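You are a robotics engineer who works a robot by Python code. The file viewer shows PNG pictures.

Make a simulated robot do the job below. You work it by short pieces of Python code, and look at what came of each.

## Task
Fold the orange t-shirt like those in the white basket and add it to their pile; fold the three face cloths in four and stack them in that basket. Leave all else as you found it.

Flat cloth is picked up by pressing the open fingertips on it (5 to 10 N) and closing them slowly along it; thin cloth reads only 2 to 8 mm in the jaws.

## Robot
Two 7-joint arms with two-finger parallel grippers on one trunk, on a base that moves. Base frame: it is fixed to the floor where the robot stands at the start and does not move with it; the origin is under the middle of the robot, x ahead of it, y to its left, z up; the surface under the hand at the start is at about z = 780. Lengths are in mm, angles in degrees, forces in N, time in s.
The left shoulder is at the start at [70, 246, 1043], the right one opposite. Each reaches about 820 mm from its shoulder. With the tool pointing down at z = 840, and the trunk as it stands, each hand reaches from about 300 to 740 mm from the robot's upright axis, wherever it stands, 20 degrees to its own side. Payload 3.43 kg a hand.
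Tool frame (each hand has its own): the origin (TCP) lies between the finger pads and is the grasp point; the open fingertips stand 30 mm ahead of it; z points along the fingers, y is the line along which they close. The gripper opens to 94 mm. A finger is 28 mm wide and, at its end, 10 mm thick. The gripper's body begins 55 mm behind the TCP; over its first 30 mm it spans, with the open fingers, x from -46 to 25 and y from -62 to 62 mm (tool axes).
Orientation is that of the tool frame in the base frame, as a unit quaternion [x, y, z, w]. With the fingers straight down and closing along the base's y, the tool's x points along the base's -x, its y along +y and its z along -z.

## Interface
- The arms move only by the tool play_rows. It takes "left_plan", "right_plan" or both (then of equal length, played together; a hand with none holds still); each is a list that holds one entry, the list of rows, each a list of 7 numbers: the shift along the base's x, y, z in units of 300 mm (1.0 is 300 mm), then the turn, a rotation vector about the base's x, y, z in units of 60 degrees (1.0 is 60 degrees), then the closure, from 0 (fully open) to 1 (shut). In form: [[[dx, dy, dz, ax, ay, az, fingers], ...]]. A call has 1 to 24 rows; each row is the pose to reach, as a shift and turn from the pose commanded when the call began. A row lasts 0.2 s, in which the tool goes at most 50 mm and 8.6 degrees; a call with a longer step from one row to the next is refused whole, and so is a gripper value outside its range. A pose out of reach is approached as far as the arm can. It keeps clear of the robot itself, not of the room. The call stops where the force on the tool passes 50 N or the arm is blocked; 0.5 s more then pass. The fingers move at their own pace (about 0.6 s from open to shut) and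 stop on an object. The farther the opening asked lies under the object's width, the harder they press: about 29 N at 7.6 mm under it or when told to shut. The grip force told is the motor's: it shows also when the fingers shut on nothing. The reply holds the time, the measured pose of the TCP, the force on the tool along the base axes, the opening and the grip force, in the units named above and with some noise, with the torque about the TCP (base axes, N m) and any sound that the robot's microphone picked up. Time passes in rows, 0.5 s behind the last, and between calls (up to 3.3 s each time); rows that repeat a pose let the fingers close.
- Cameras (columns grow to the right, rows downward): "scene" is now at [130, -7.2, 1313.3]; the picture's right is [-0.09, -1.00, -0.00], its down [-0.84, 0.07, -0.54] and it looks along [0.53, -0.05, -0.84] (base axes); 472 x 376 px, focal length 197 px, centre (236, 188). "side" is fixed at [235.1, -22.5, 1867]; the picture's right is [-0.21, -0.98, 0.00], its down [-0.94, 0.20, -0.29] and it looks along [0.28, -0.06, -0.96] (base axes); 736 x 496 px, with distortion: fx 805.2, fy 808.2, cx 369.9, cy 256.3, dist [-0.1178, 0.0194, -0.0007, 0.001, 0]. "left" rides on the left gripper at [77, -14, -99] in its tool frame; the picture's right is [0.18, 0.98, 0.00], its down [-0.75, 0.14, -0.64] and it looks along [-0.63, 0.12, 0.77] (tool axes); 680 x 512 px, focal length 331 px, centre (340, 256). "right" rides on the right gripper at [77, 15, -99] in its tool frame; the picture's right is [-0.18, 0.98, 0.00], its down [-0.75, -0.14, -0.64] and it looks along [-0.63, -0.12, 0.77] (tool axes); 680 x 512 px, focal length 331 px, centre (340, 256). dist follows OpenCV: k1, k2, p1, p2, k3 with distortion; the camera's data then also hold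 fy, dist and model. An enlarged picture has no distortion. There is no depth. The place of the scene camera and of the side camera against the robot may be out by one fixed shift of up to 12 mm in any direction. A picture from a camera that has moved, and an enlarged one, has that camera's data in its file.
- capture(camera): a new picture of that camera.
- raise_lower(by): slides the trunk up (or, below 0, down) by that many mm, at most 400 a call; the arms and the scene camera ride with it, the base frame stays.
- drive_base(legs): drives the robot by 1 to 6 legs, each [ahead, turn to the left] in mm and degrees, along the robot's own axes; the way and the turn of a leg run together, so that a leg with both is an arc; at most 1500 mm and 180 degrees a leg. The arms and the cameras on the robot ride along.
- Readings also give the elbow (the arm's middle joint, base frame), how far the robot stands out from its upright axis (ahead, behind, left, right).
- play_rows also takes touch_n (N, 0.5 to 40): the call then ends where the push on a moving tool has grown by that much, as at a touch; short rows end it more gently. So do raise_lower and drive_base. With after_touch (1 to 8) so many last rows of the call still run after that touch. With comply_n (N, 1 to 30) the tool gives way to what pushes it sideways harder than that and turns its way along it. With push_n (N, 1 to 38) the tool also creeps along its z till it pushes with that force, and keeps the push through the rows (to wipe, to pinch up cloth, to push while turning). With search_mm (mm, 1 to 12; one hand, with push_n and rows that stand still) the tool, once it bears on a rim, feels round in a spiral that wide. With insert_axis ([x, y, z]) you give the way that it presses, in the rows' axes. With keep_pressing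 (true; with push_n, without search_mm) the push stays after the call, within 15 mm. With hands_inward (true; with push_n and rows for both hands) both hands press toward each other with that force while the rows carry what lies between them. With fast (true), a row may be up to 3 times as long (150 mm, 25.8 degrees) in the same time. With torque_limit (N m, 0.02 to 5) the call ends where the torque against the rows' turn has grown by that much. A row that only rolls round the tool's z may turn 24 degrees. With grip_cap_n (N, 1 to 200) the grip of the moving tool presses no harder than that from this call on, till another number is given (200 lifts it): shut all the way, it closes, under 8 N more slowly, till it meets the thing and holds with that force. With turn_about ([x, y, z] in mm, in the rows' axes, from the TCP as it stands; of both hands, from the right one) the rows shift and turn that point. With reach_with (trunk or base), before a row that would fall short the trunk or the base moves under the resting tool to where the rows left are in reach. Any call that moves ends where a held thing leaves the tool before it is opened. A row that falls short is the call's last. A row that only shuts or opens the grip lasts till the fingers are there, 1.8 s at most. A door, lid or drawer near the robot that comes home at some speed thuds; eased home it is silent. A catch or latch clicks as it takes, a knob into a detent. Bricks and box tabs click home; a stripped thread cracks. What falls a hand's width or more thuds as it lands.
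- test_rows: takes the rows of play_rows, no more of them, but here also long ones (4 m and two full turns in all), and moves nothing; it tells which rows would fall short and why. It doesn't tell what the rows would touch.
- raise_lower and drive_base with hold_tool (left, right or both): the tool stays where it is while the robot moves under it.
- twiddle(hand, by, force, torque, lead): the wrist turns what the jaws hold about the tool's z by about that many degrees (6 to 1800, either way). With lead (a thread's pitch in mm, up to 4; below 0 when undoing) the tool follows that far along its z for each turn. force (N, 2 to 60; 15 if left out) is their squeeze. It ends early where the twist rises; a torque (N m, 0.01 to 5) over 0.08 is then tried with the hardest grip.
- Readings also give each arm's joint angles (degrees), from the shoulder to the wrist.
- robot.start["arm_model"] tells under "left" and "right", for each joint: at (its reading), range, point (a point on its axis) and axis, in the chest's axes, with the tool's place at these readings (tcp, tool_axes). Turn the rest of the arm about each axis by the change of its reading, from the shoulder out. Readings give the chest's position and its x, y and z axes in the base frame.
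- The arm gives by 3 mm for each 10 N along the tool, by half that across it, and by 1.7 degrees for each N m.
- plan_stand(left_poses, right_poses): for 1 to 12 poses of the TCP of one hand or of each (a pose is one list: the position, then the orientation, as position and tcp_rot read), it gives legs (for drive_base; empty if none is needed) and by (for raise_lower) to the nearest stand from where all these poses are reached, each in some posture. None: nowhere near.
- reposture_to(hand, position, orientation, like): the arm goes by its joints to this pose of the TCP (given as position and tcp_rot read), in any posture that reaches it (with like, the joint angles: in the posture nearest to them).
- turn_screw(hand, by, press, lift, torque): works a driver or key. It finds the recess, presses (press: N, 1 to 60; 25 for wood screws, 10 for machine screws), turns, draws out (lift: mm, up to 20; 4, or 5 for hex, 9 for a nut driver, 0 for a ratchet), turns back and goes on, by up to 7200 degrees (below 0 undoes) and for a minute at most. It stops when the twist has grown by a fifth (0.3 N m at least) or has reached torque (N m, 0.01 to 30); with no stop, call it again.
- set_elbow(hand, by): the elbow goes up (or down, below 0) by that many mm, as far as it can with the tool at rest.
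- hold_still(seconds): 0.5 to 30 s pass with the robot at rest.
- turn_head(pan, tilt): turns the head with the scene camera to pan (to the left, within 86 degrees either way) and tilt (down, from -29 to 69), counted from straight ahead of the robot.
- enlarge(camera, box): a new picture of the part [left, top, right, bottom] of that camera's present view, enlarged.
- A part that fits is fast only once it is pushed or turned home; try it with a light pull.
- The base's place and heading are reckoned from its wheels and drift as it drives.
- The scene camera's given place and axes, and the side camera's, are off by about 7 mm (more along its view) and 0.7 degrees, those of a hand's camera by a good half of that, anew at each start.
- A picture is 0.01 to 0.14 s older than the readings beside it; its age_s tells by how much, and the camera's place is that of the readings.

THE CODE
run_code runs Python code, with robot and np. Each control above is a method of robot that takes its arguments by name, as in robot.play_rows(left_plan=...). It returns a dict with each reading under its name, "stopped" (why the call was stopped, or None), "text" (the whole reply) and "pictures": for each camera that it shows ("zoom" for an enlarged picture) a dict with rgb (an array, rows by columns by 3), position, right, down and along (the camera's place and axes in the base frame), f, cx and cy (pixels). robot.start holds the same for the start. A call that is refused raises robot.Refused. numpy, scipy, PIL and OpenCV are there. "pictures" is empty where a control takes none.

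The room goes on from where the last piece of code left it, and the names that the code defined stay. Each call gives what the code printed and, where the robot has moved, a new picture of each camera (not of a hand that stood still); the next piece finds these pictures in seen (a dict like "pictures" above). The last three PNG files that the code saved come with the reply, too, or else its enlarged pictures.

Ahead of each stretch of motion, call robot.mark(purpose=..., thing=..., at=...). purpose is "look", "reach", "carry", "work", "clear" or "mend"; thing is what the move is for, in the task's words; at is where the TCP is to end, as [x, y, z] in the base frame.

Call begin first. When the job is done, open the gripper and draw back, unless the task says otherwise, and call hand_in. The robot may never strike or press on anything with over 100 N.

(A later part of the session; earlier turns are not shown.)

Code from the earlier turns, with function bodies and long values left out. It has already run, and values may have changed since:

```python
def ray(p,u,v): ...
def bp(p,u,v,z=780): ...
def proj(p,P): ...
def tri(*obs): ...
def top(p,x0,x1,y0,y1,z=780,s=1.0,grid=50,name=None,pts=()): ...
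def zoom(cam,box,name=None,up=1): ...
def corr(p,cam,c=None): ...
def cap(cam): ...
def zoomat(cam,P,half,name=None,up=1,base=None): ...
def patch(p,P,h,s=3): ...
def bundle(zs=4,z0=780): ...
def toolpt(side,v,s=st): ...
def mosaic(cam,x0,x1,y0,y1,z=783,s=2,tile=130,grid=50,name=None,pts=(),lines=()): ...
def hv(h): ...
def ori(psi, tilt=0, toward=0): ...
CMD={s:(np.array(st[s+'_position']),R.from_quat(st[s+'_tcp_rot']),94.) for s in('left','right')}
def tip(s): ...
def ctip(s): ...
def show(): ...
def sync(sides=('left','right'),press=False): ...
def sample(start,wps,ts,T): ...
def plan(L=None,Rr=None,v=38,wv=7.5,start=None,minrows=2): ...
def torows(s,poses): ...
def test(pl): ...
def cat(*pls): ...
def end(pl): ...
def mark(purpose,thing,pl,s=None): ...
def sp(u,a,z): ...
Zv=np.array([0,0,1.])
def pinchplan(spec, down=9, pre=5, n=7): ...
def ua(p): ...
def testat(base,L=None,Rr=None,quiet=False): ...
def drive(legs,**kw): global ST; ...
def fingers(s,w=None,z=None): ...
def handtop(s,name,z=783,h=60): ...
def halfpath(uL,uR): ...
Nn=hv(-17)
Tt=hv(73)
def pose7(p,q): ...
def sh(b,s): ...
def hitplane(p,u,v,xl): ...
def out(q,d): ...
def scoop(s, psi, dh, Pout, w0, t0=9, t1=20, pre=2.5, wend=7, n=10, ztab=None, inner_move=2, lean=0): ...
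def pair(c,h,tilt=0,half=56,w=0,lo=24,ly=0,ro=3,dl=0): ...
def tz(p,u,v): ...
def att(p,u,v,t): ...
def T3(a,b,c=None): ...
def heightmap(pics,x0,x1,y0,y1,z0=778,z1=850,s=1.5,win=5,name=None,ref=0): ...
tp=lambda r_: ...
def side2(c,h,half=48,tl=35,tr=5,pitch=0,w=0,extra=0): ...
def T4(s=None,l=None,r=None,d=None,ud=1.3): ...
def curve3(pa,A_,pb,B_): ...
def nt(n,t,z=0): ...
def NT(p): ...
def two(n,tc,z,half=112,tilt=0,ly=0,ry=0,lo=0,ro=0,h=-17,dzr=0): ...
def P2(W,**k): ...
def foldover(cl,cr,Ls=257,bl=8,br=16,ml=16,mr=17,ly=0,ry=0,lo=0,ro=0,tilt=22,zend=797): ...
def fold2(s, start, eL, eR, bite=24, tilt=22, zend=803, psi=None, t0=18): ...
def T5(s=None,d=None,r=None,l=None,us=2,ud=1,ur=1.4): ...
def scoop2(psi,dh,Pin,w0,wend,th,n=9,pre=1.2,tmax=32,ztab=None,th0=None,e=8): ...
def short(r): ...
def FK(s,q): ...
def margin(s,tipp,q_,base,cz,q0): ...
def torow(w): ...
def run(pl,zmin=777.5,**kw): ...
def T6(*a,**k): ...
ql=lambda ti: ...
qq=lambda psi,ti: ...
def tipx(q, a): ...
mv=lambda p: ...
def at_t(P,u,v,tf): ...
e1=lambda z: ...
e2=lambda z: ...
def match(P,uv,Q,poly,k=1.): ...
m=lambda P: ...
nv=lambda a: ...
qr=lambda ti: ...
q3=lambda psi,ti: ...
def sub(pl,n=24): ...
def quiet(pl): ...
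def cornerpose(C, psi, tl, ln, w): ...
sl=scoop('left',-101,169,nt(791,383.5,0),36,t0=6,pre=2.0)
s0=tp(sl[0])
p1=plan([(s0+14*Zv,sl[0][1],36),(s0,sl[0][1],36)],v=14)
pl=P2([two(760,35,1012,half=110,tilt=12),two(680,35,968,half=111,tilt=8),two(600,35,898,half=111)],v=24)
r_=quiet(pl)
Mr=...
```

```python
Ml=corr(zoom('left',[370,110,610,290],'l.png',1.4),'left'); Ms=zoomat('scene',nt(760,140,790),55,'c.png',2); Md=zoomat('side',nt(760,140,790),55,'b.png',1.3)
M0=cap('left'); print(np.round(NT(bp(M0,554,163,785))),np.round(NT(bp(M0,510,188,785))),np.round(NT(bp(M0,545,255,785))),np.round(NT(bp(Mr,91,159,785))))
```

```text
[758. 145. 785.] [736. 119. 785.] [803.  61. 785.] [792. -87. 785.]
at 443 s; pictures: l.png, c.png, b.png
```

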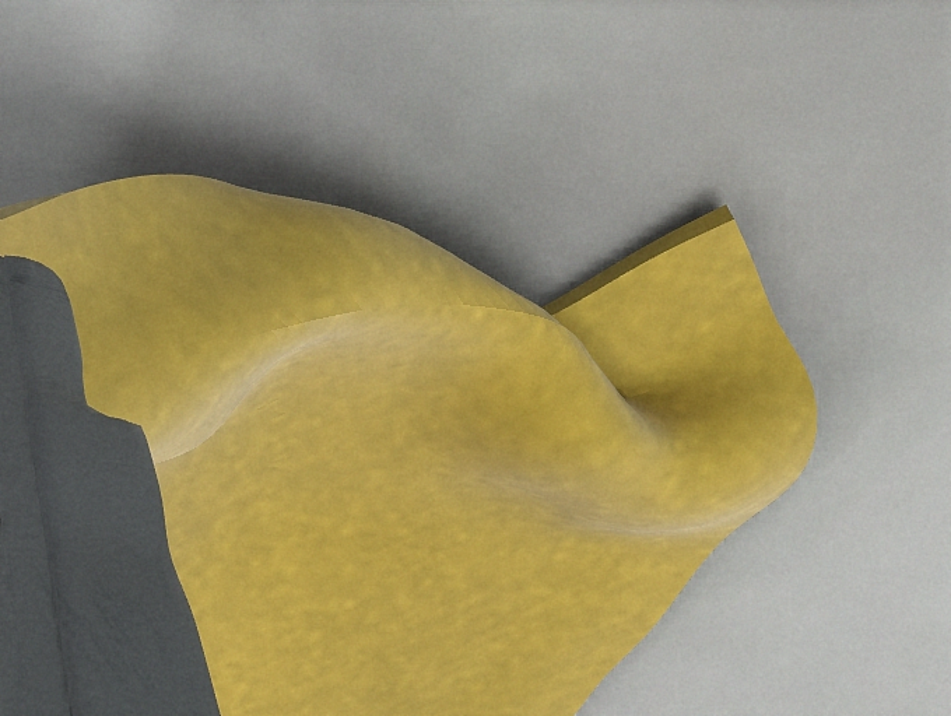

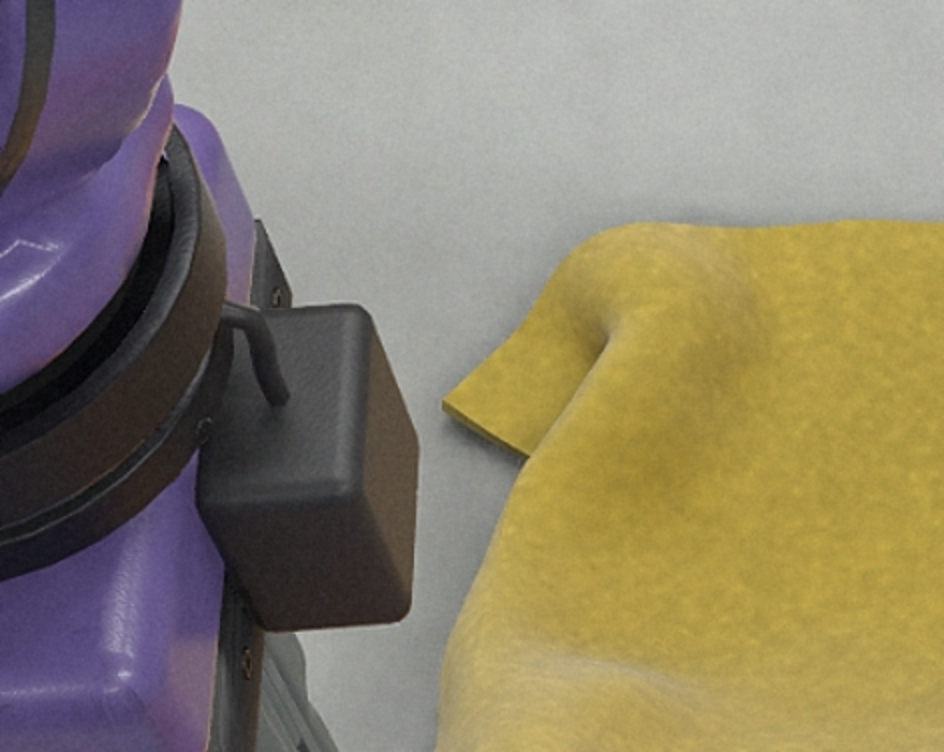

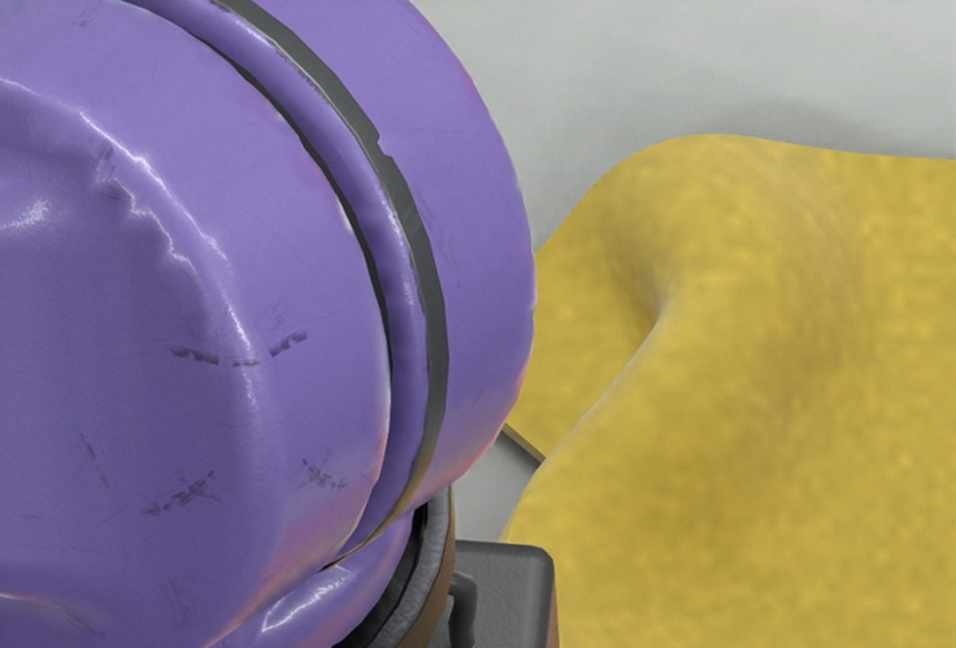

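```python
pl=P2([two(660,35,968,half=111,tilt=6),two(728,35,1020,half=111,tilt=12)],v=26)
r_=quiet(pl); print(r_,len(pl['left']))
if r_=='ok':
    mark('mend','yellow face cloth',pl,'left'); run(pl)
    Ms=zoomat('scene',nt(750,35,860),170,'c.png',2); Ml=corr(zoom('left',[230,0,470,180],'l.png',1.4),'left')
```

```text
ok 9
t 445.7 stopped None base [264.5, -40.6, -17.5] chest z 1044.3
  left tip [ 738.8  -72.1 1019.6] F [0.6, 0.0, -0.9] w 2.7 g 29.3 q [111.4, 39.4, 98.2, 107.4, -33.7, -126.6, 24.7]
  right tip [ 673.9 -285.8 1021.8] F [-0.1, 1.1, 0.6] w 2.6 g 28.9 q [129.3, 39.4, 78.4, 106.9, -33.0, -108.5, 9.6]
   ["left joints allow a turn about the tool's z of: [220.0, -200.0]", "right joints allow a turn about the tool's z of: [200.0, -220.0]", 'stops so far: 2, the hardest at 63 N']
at 446 s; pictures: scene, right, left, side, c.png, l.png
```

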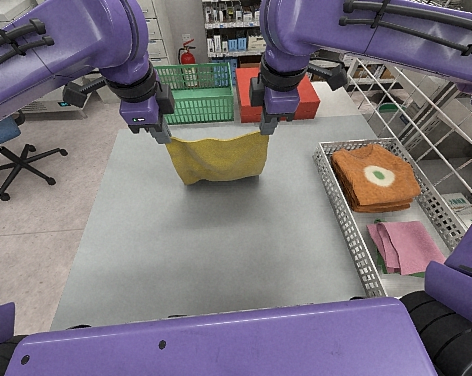

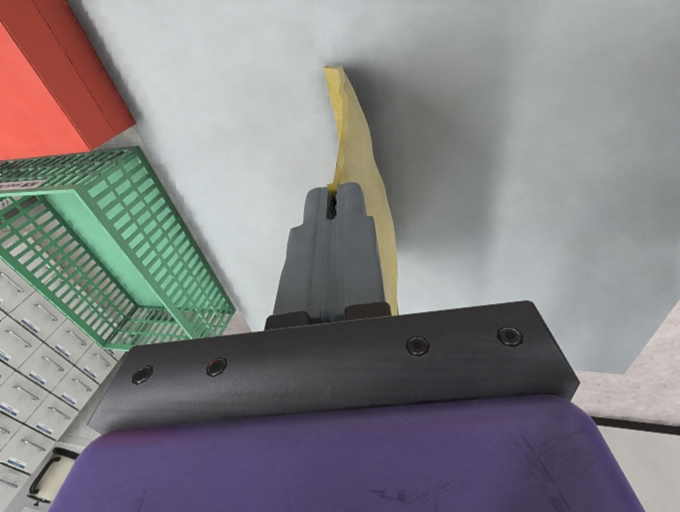

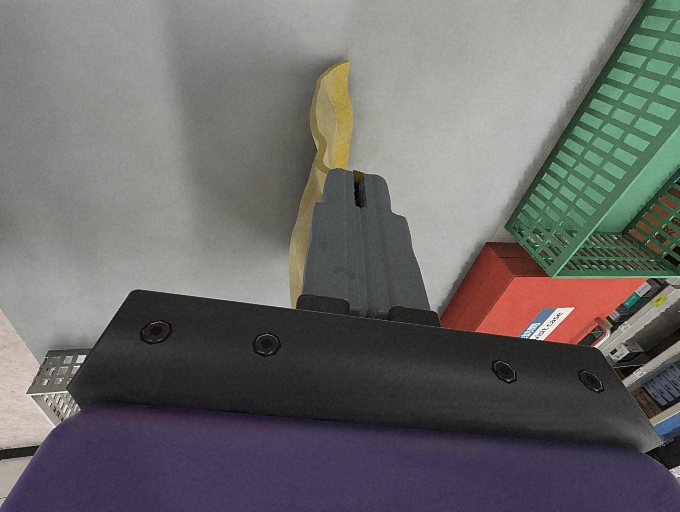

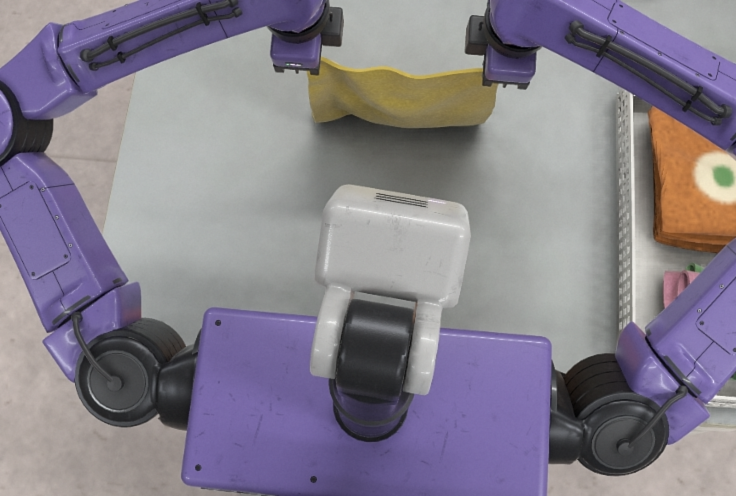

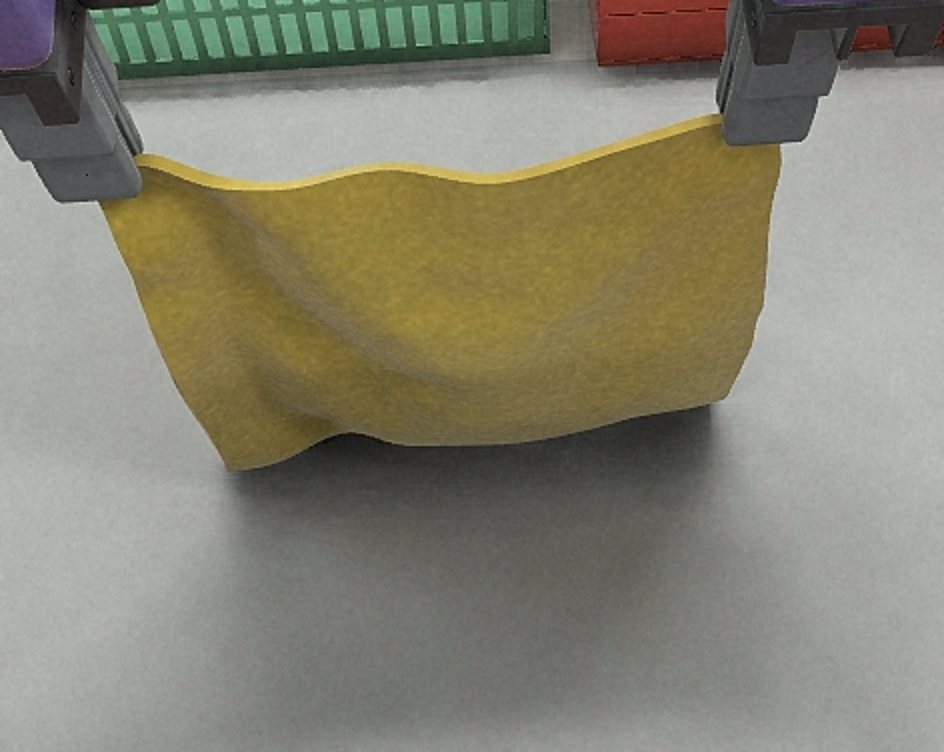

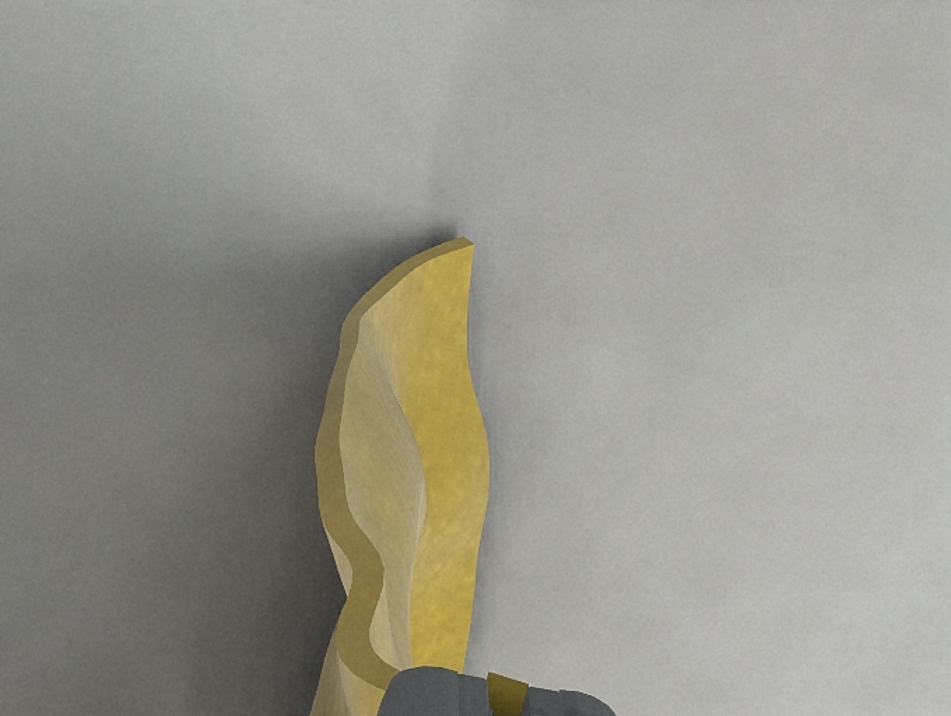

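```python
pl=P2([two(690,35,1004,half=112,tilt=11),two(640,35,963,half=112.5,tilt=7),two(588,35,898,half=112.5)],v=22)
r_=quiet(pl); print(r_,len(pl['left']))
if r_=='ok':
    mark('work','yellow face cloth',pl,'left'); run(pl)
    Ms=zoomat('scene',nt(690,35,820),190,'c.png',2); Ml=corr(zoom('left',[330,60,650,300],'l.png',1.4),'left');Mr=corr(zoom('right',[50,60,370,300],'a.png',1.4),'right')
```

```text
ok 11
t 448.6 stopped None base [264.5, -40.6, -17.5] chest z 1043.5
  left tip [605.4 -29.8 898.2] F [1.8, 0.3, 0.7] w 2.7 g 28.9 q [102.7, 48.4, 93.4, 135.1, -37.2, -114.1, 35.3]
  right tip [ 539.2 -246.   900.2] F [-0.2, 0.5, 0.4] w 2.6 g 29.1 q [125.4, 47.8, 72.8, 135.1, -37.2, -96.4, 20.5]
   ["left joints allow a turn about the tool's z of: [240.0, -190.0]", "right joints allow a turn about the tool's z of: [190.0, -240.0]", 'stops so far: 2, the hardest at 63 N']
at 449 s; pictures: scene, right, left, side, c.png, l.png, a.png
```

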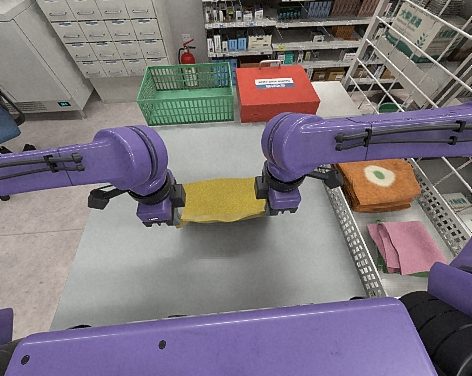

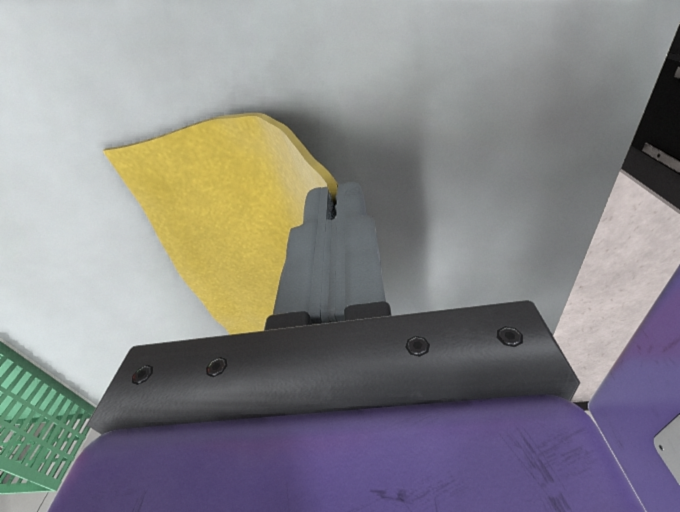

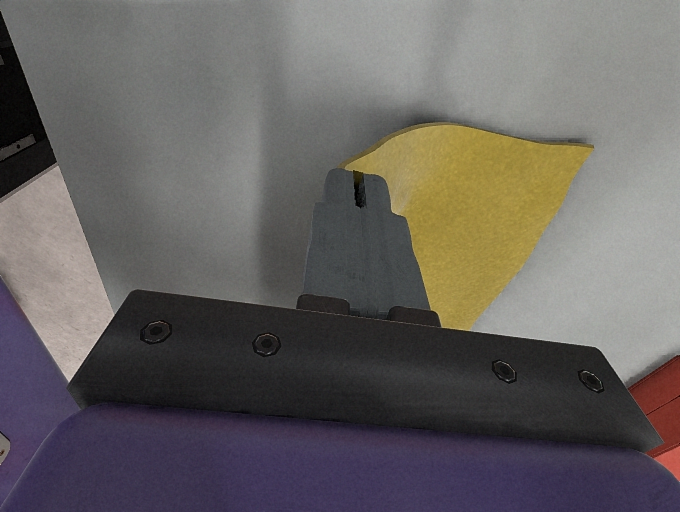

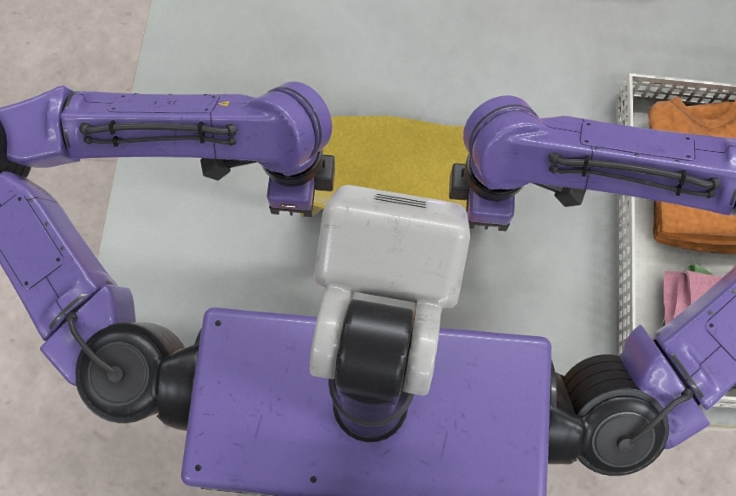

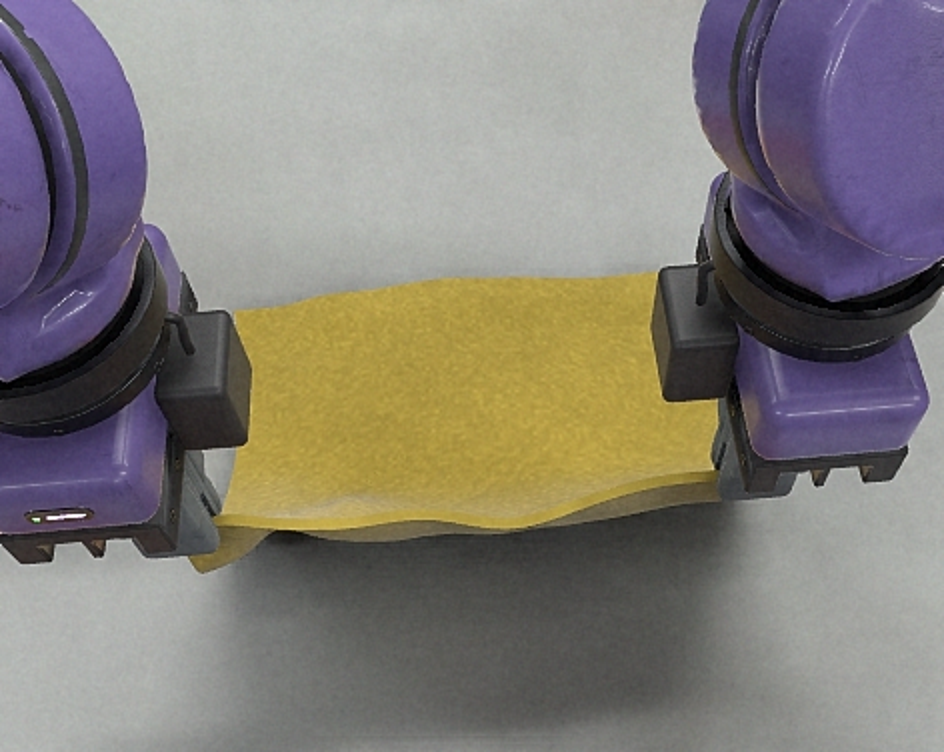

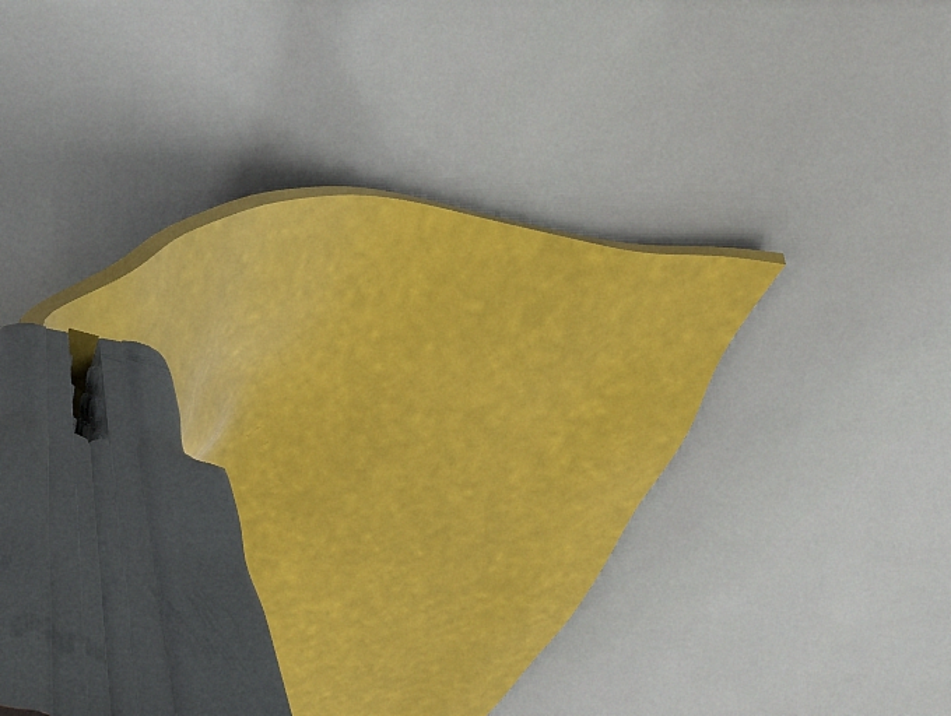

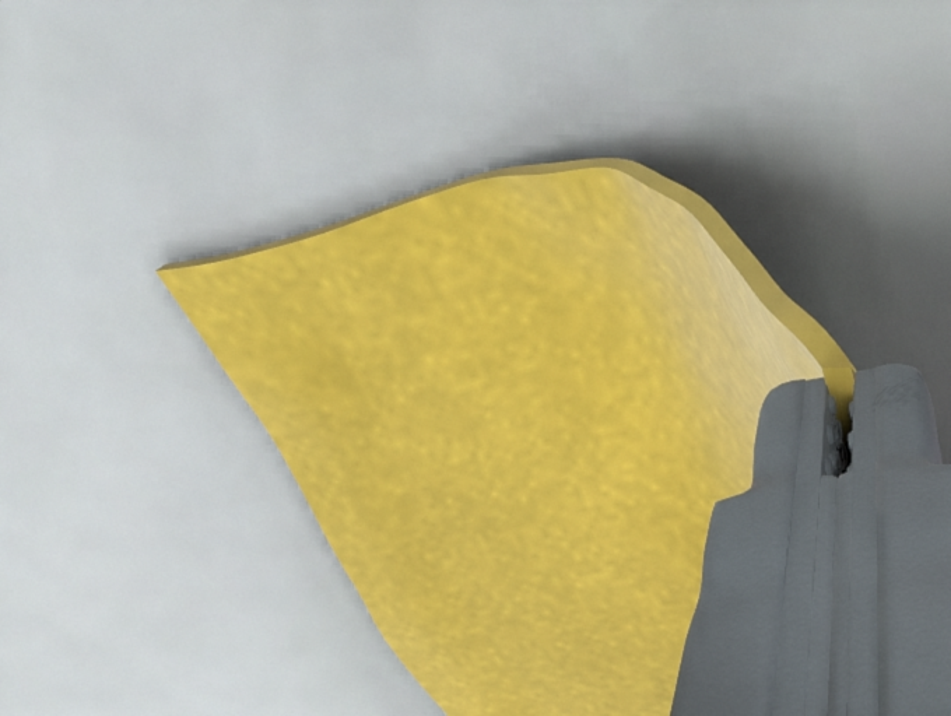

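```python
cl=bp(Ml,785/1.4,264/1.4,786); cr=bp(Mr,157/1.4,270/1.4,785); print(NT(cl),NT(cr),np.linalg.norm(cl-cr))
pl=foldover(cl,cr,bl=3,br=3,ml=16,mr=16,zend=798); r_=quiet(pl); print(r_,len(pl['left']))
if r_=='ok':
    mark('work','yellow face cloth',pl,'left'); run(pl)
    Ms=zoomat('scene',nt(700,35,790),150,'c.png',2); Ml=corr(zoom('left',[40,40,480,340],'l.png',1.4),'left');Mr=corr(zoom('right',[200,40,640,340],'a.png',1.4),'right')
```

```text
[768.3 162.2 786. ] [768.3 -92.3 785. ] 254.52125719625855
ok 14
t 452.2 stopped None base [264.5, -40.6, -17.5] chest z 1041.1
  left tip [774.4 -81.6 797.8] F [0.5, 0.4, 1.1] w 2.7 g 29.2 q [86.6, 26.1, 88.6, 75.3, -31.1, -125.7, 4.8]
  right tip [ 708.9 -297.4  799.5] F [-1.1, 0.0, -0.8] w 2.6 g 29.2 q [100.4, 23.2, 67.8, 74.5, -23.3, -110.3, -9.4]
   ["left joints allow a turn about the tool's z of: [200.0, -230.0]", "right joints allow a turn about the tool's z of: [230.0, -200.0]", 'stops so far: 2, the hardest at 63 N']
at 452 s; pictures: scene, right, left, side, c.png, l.png, a.png
```

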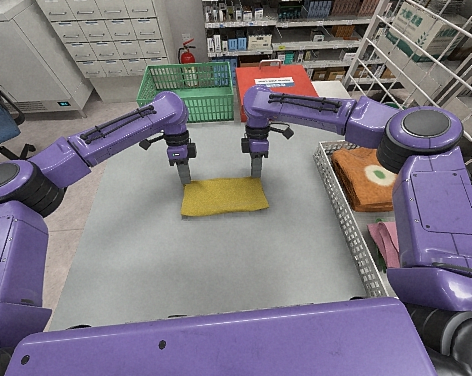

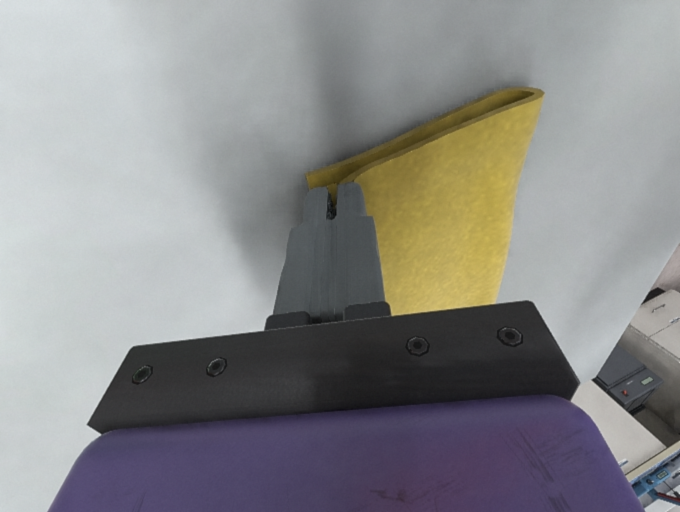

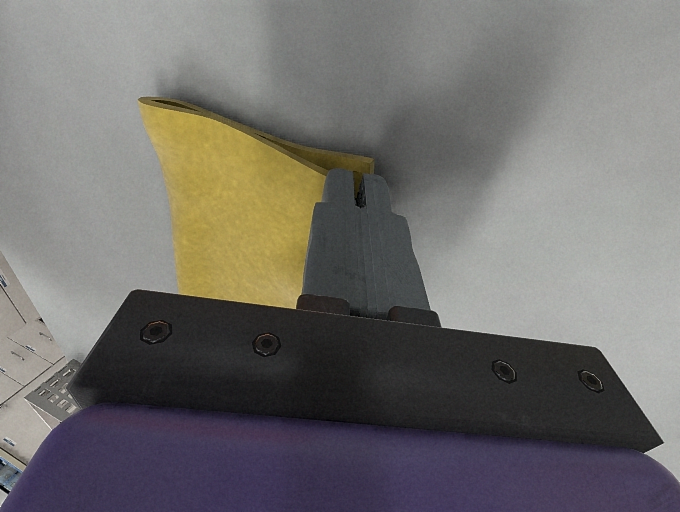

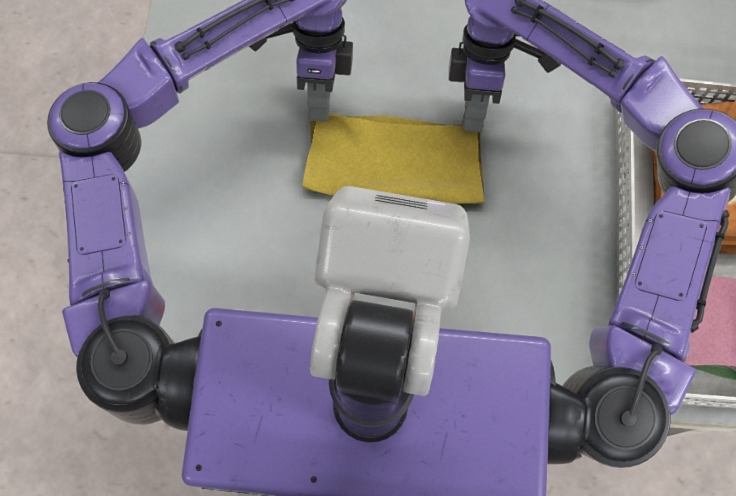

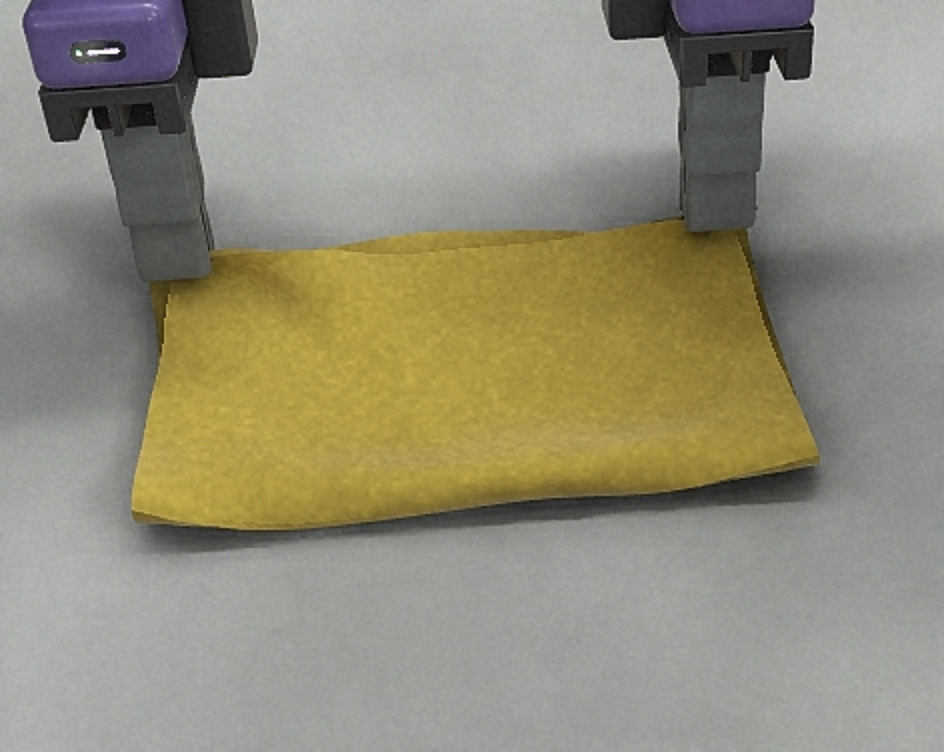

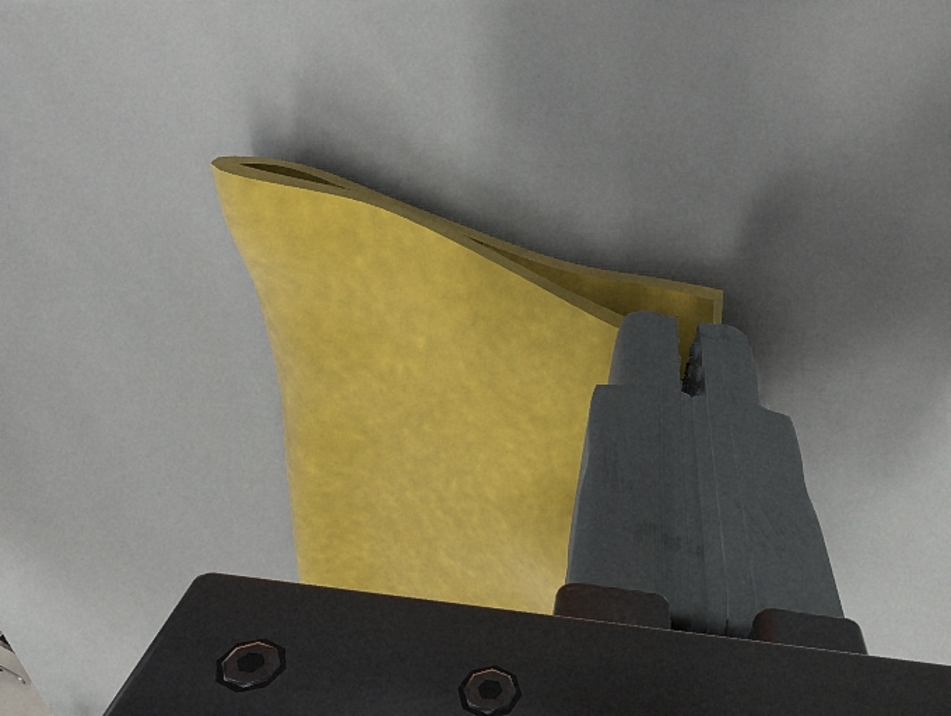

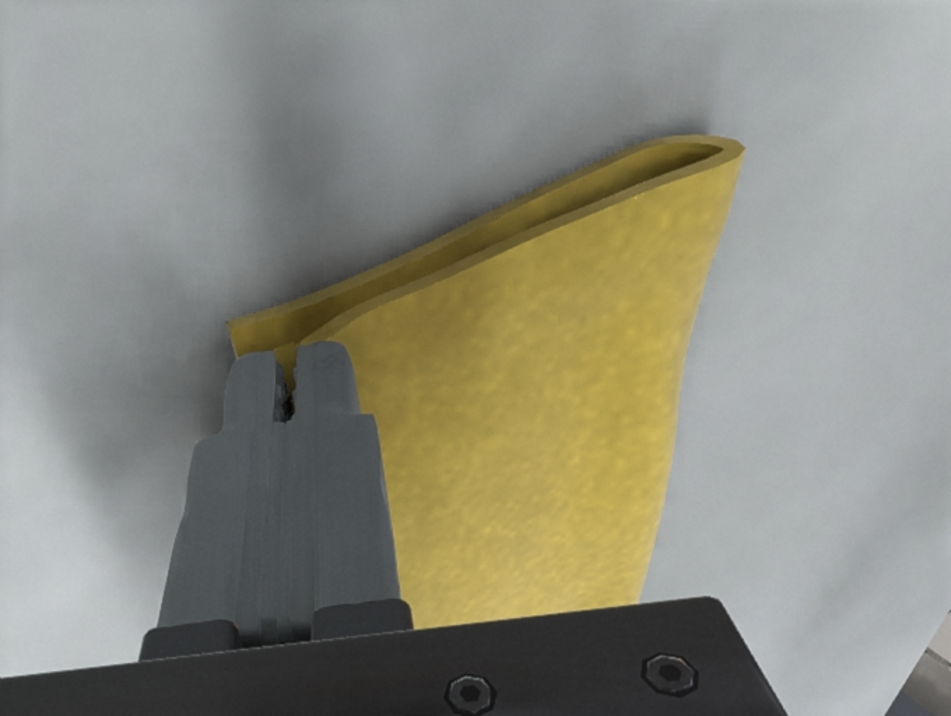

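```python
print([np.round(NT(bp(Ml,u/1.4,v/1.4,z))) for u,v,z in ((212,165,793),(380,205,788),(722,292,785))],[np.round(NT(bp(Mr,u/1.4,v/1.4,z))) for u,v,z in ((745,148,793),(600,172,785),(227,322,785))])
gl,gr=ctip('left'),ctip('right');ql,qr=CMD['left'][1],CMD['right'][1]
p1={'left':[torow((gl+a*Nn+b*Zv,ql,c)) for a,b,c in ((2,0,8.),(8,1,18.),(14,3,26.))],'right':[torow((gr+a*Nn+b*Zv,qr,c)) for a,b,c in ((2,0,8.),(8,1,18.),(14,3,26.))]}
WL=[(gl+26*Nn+12*Zv,ql,28),(gl+20*Nn+50*Zv+5*Tt,ori(-88,-14,-5),34),(nt(688,152,838),ori(-17,7,-107),43)]
WR=[(gr+26*Nn+12*Zv,qr,28),(gr+20*Nn+60*Zv-40*Tt,ori(58,-12,-17),36),(nt(735,-335,925),ori(-12,10,-102),64)]
pl=cat(p1,plan(WL,WR,v=34,start=end(p1))); r_=quiet(pl); print(r_,len(pl['left']))
if r_=='ok':
    mark('clear','yellow face cloth',pl,'left'); run(pl)
    Ms=zoomat('scene',nt(700,35,790),150,'c.png',2); Ml=corr(zoom('left',[130,20,570,330],'l.png',1.4),'left'); Md=zoomat('side',nt(700,35,790),110,'b.png',1.3)
```

```text
[array([642., 158., 793.]), array([685., 160., 788.]), array([766., 165., 785.])] [array([642., -96., 793.]), array([677., -98., 785.]), array([772., -94., 785.])]
ok 18
t 456.5 stopped None base [264.5, -40.6, -17.5] chest z 1043.7
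  left tip [702.6 -54.8 838.1] F [1.1, 0.4, -0.5] w 42.7 g 0.1 q [104.6, 48.7, 76.8, 119.4, -52.6, -91.8, 96.0]
  right tip [ 605.3 -534.9  926.9] F [0.6, 0.7, -0.2] w 63.5 g 0.1 q [144.2, 63.3, 42.4, 107.2, -41.5, -110.9, 63.9]
   ["left joints allow a turn about the tool's z of: [310.0, -160.0]", "right joints allow a turn about the tool's z of: [190.0, -250.0]", 'stops so far: 2, the hardest at 63 N']
at 456 s; pictures: scene, right, left, side, c.png, l.png, b.png
```

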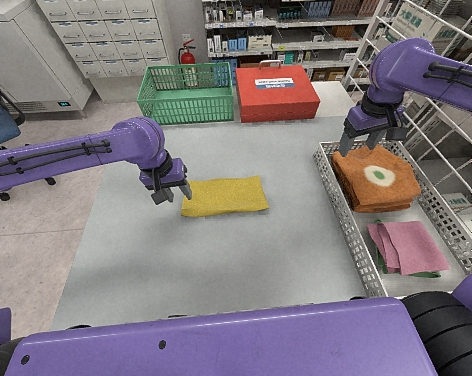

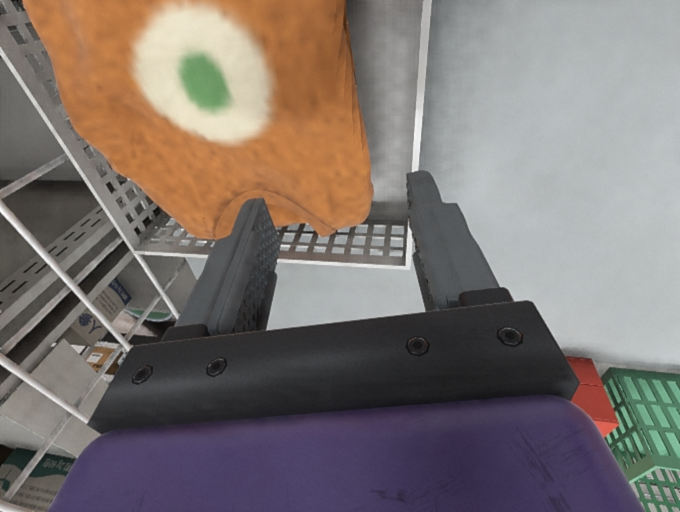

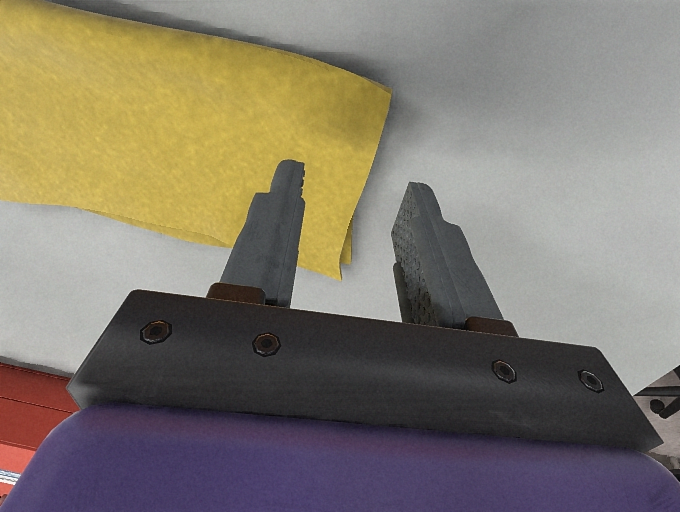

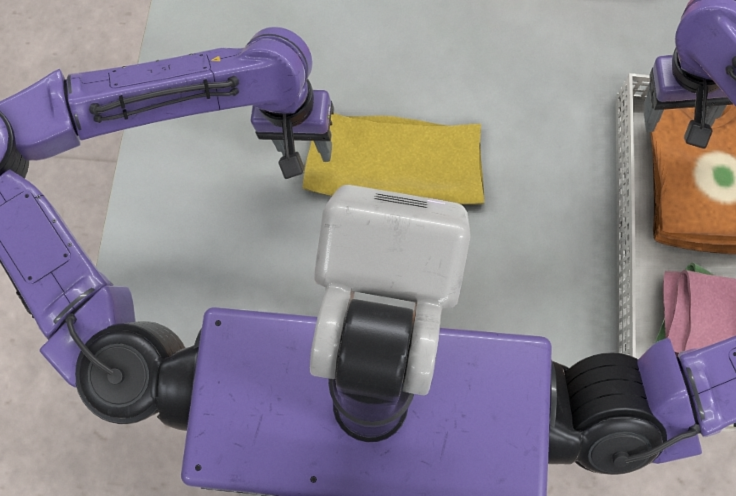

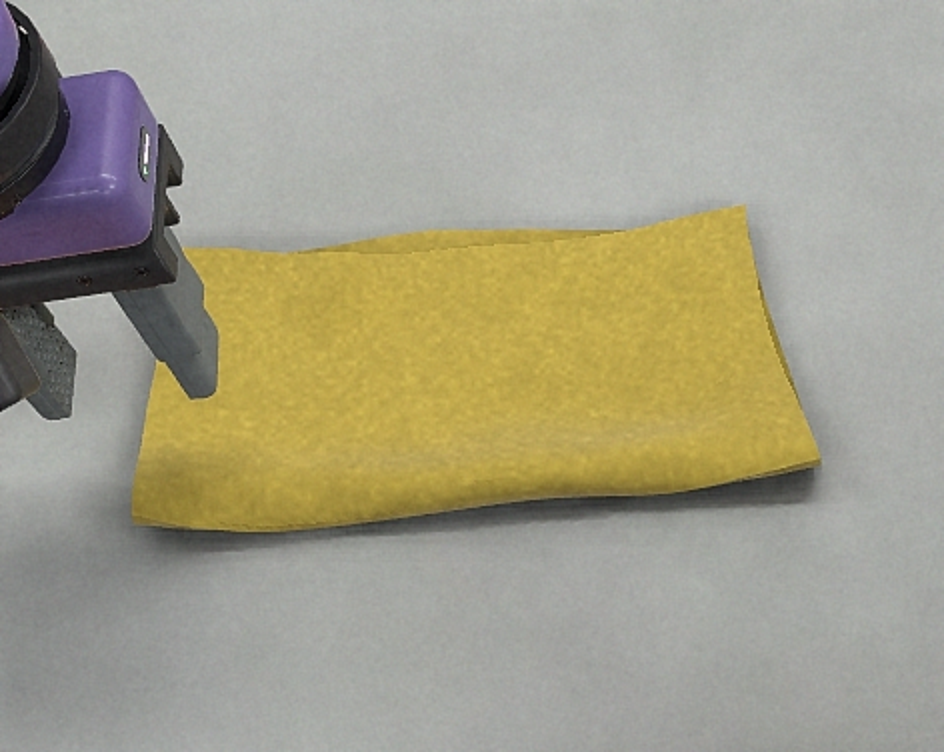

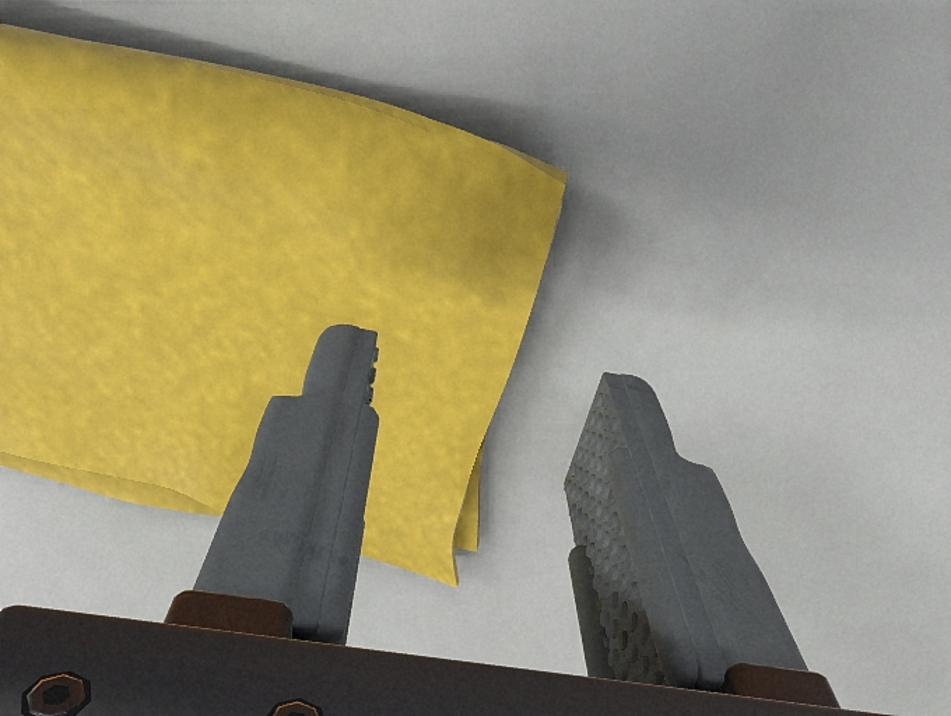

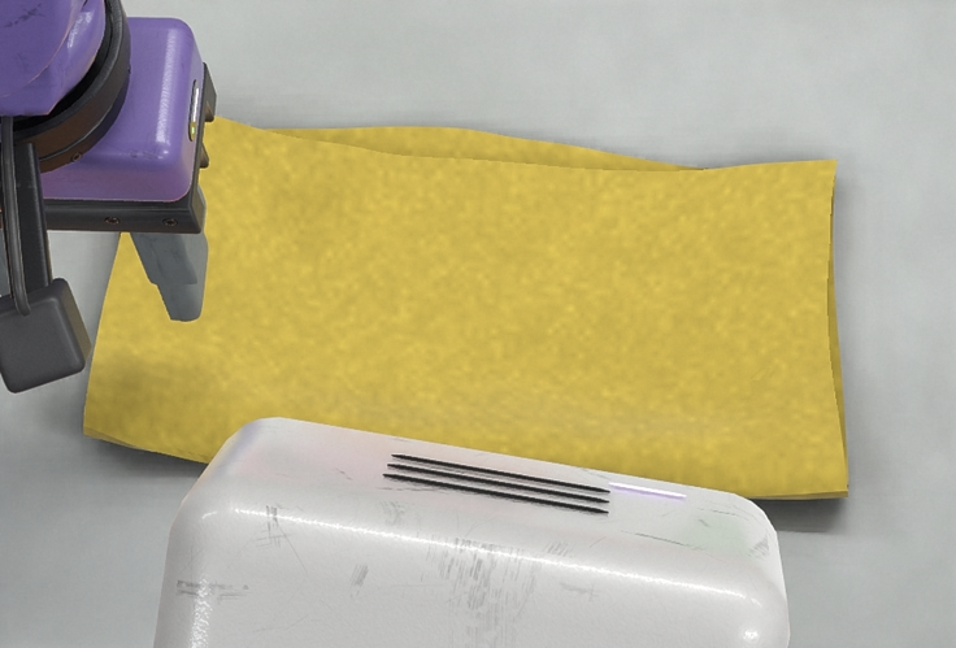

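```python
print([np.round(NT(bp(Ml,u/1.4,v/1.4,z)),1) for u,v,z in ((565,180,797),(545,262,792),(527,325,789),(500,405,789),(480,450,789),(458,585,789),(478,550,785))])
print(T6(s=(132,522),d=(83,432),l=(565,180),ud=1.3),T6(s=(821,462),d=(848,494),ud=1.3))
print([np.round(NT(bp(Ms,u/2,v/2,z)),1) for u,v,z in ((747,207,788),(775,345,785),(795,400,785),(480,505,790),(480,232,785))])
```

```text
[array([650.5, 160.3, 797. ]), array([669.7, 160.8, 792. ]), array([686.9, 160.5, 789. ]), array([710.8, 158.8, 789. ]), array([726.4, 156.3, 789. ]), array([780.2, 159.7, 789. ]), array([766.7, 163.5, 785. ])]
(array([649. , 163.7, 794.7]), [1.9, 1.9, 3.8]) (array([647.5, -95.2, 794.6]), [1.2, 1.2])
[array([773.3, -88.8, 788. ]), array([705.5, -89.5, 785. ]), array([679.4, -93. , 785. ]), array([643.9,  35.1, 790. ]), array([774.1,  26.3, 785. ])]
at 456 s; pictures: none, as the robot has not moved
```

```python
sc=scoop2(-18,72,nt(694,125.5,0),43,12,6.5,n=8,pre=1.4,tmax=14)
pl=cat(plan([(sc[0][0]+12*Zv,sc[0][1],43),sc[0]],v=14),{'left':[torow(w) for w in sc[1:]]+[torow((sc[-1][0]+1*Zv,sc[-1][1],0.))]*2})
r_=quiet(pl); print(r_,len(pl['left']),min(tp(x)[2] for x in pl['left']))
if r_=='ok':
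    mark('reach','yellow face cloth',pl,'left'); run(pl)
    Ms=zoomat('scene',nt(700,120,790),75,'c.png',2); Ml=corr(zoom('left',[200,30,520,330],'l.png',1.4),'left')
```

```text
ok 16 783.2869065383953
t 459.8 stopped None base [264.5, -40.6, -17.5] chest z 1042.9
  left tip [701.5 -75.2 787.4] F [0.1, 4.2, 8.8] w 8.0 g 23.5 q [96.1, 48.9, 76.3, 118.0, -62.5, -79.5, 88.7]
  right tip [ 604.6 -534.1  927.4] F [1.2, 0.6, -0.2] w 63.5 g 0.0 q [144.2, 63.2, 42.5, 107.1, -41.4, -111.0, 63.9]
   ["left joints allow a turn about the tool's z of: [270.0, -180.0]", 'stops so far: 2, the hardest at 63 N']
at 460 s; pictures: scene, left, side, c.png, l.png
```

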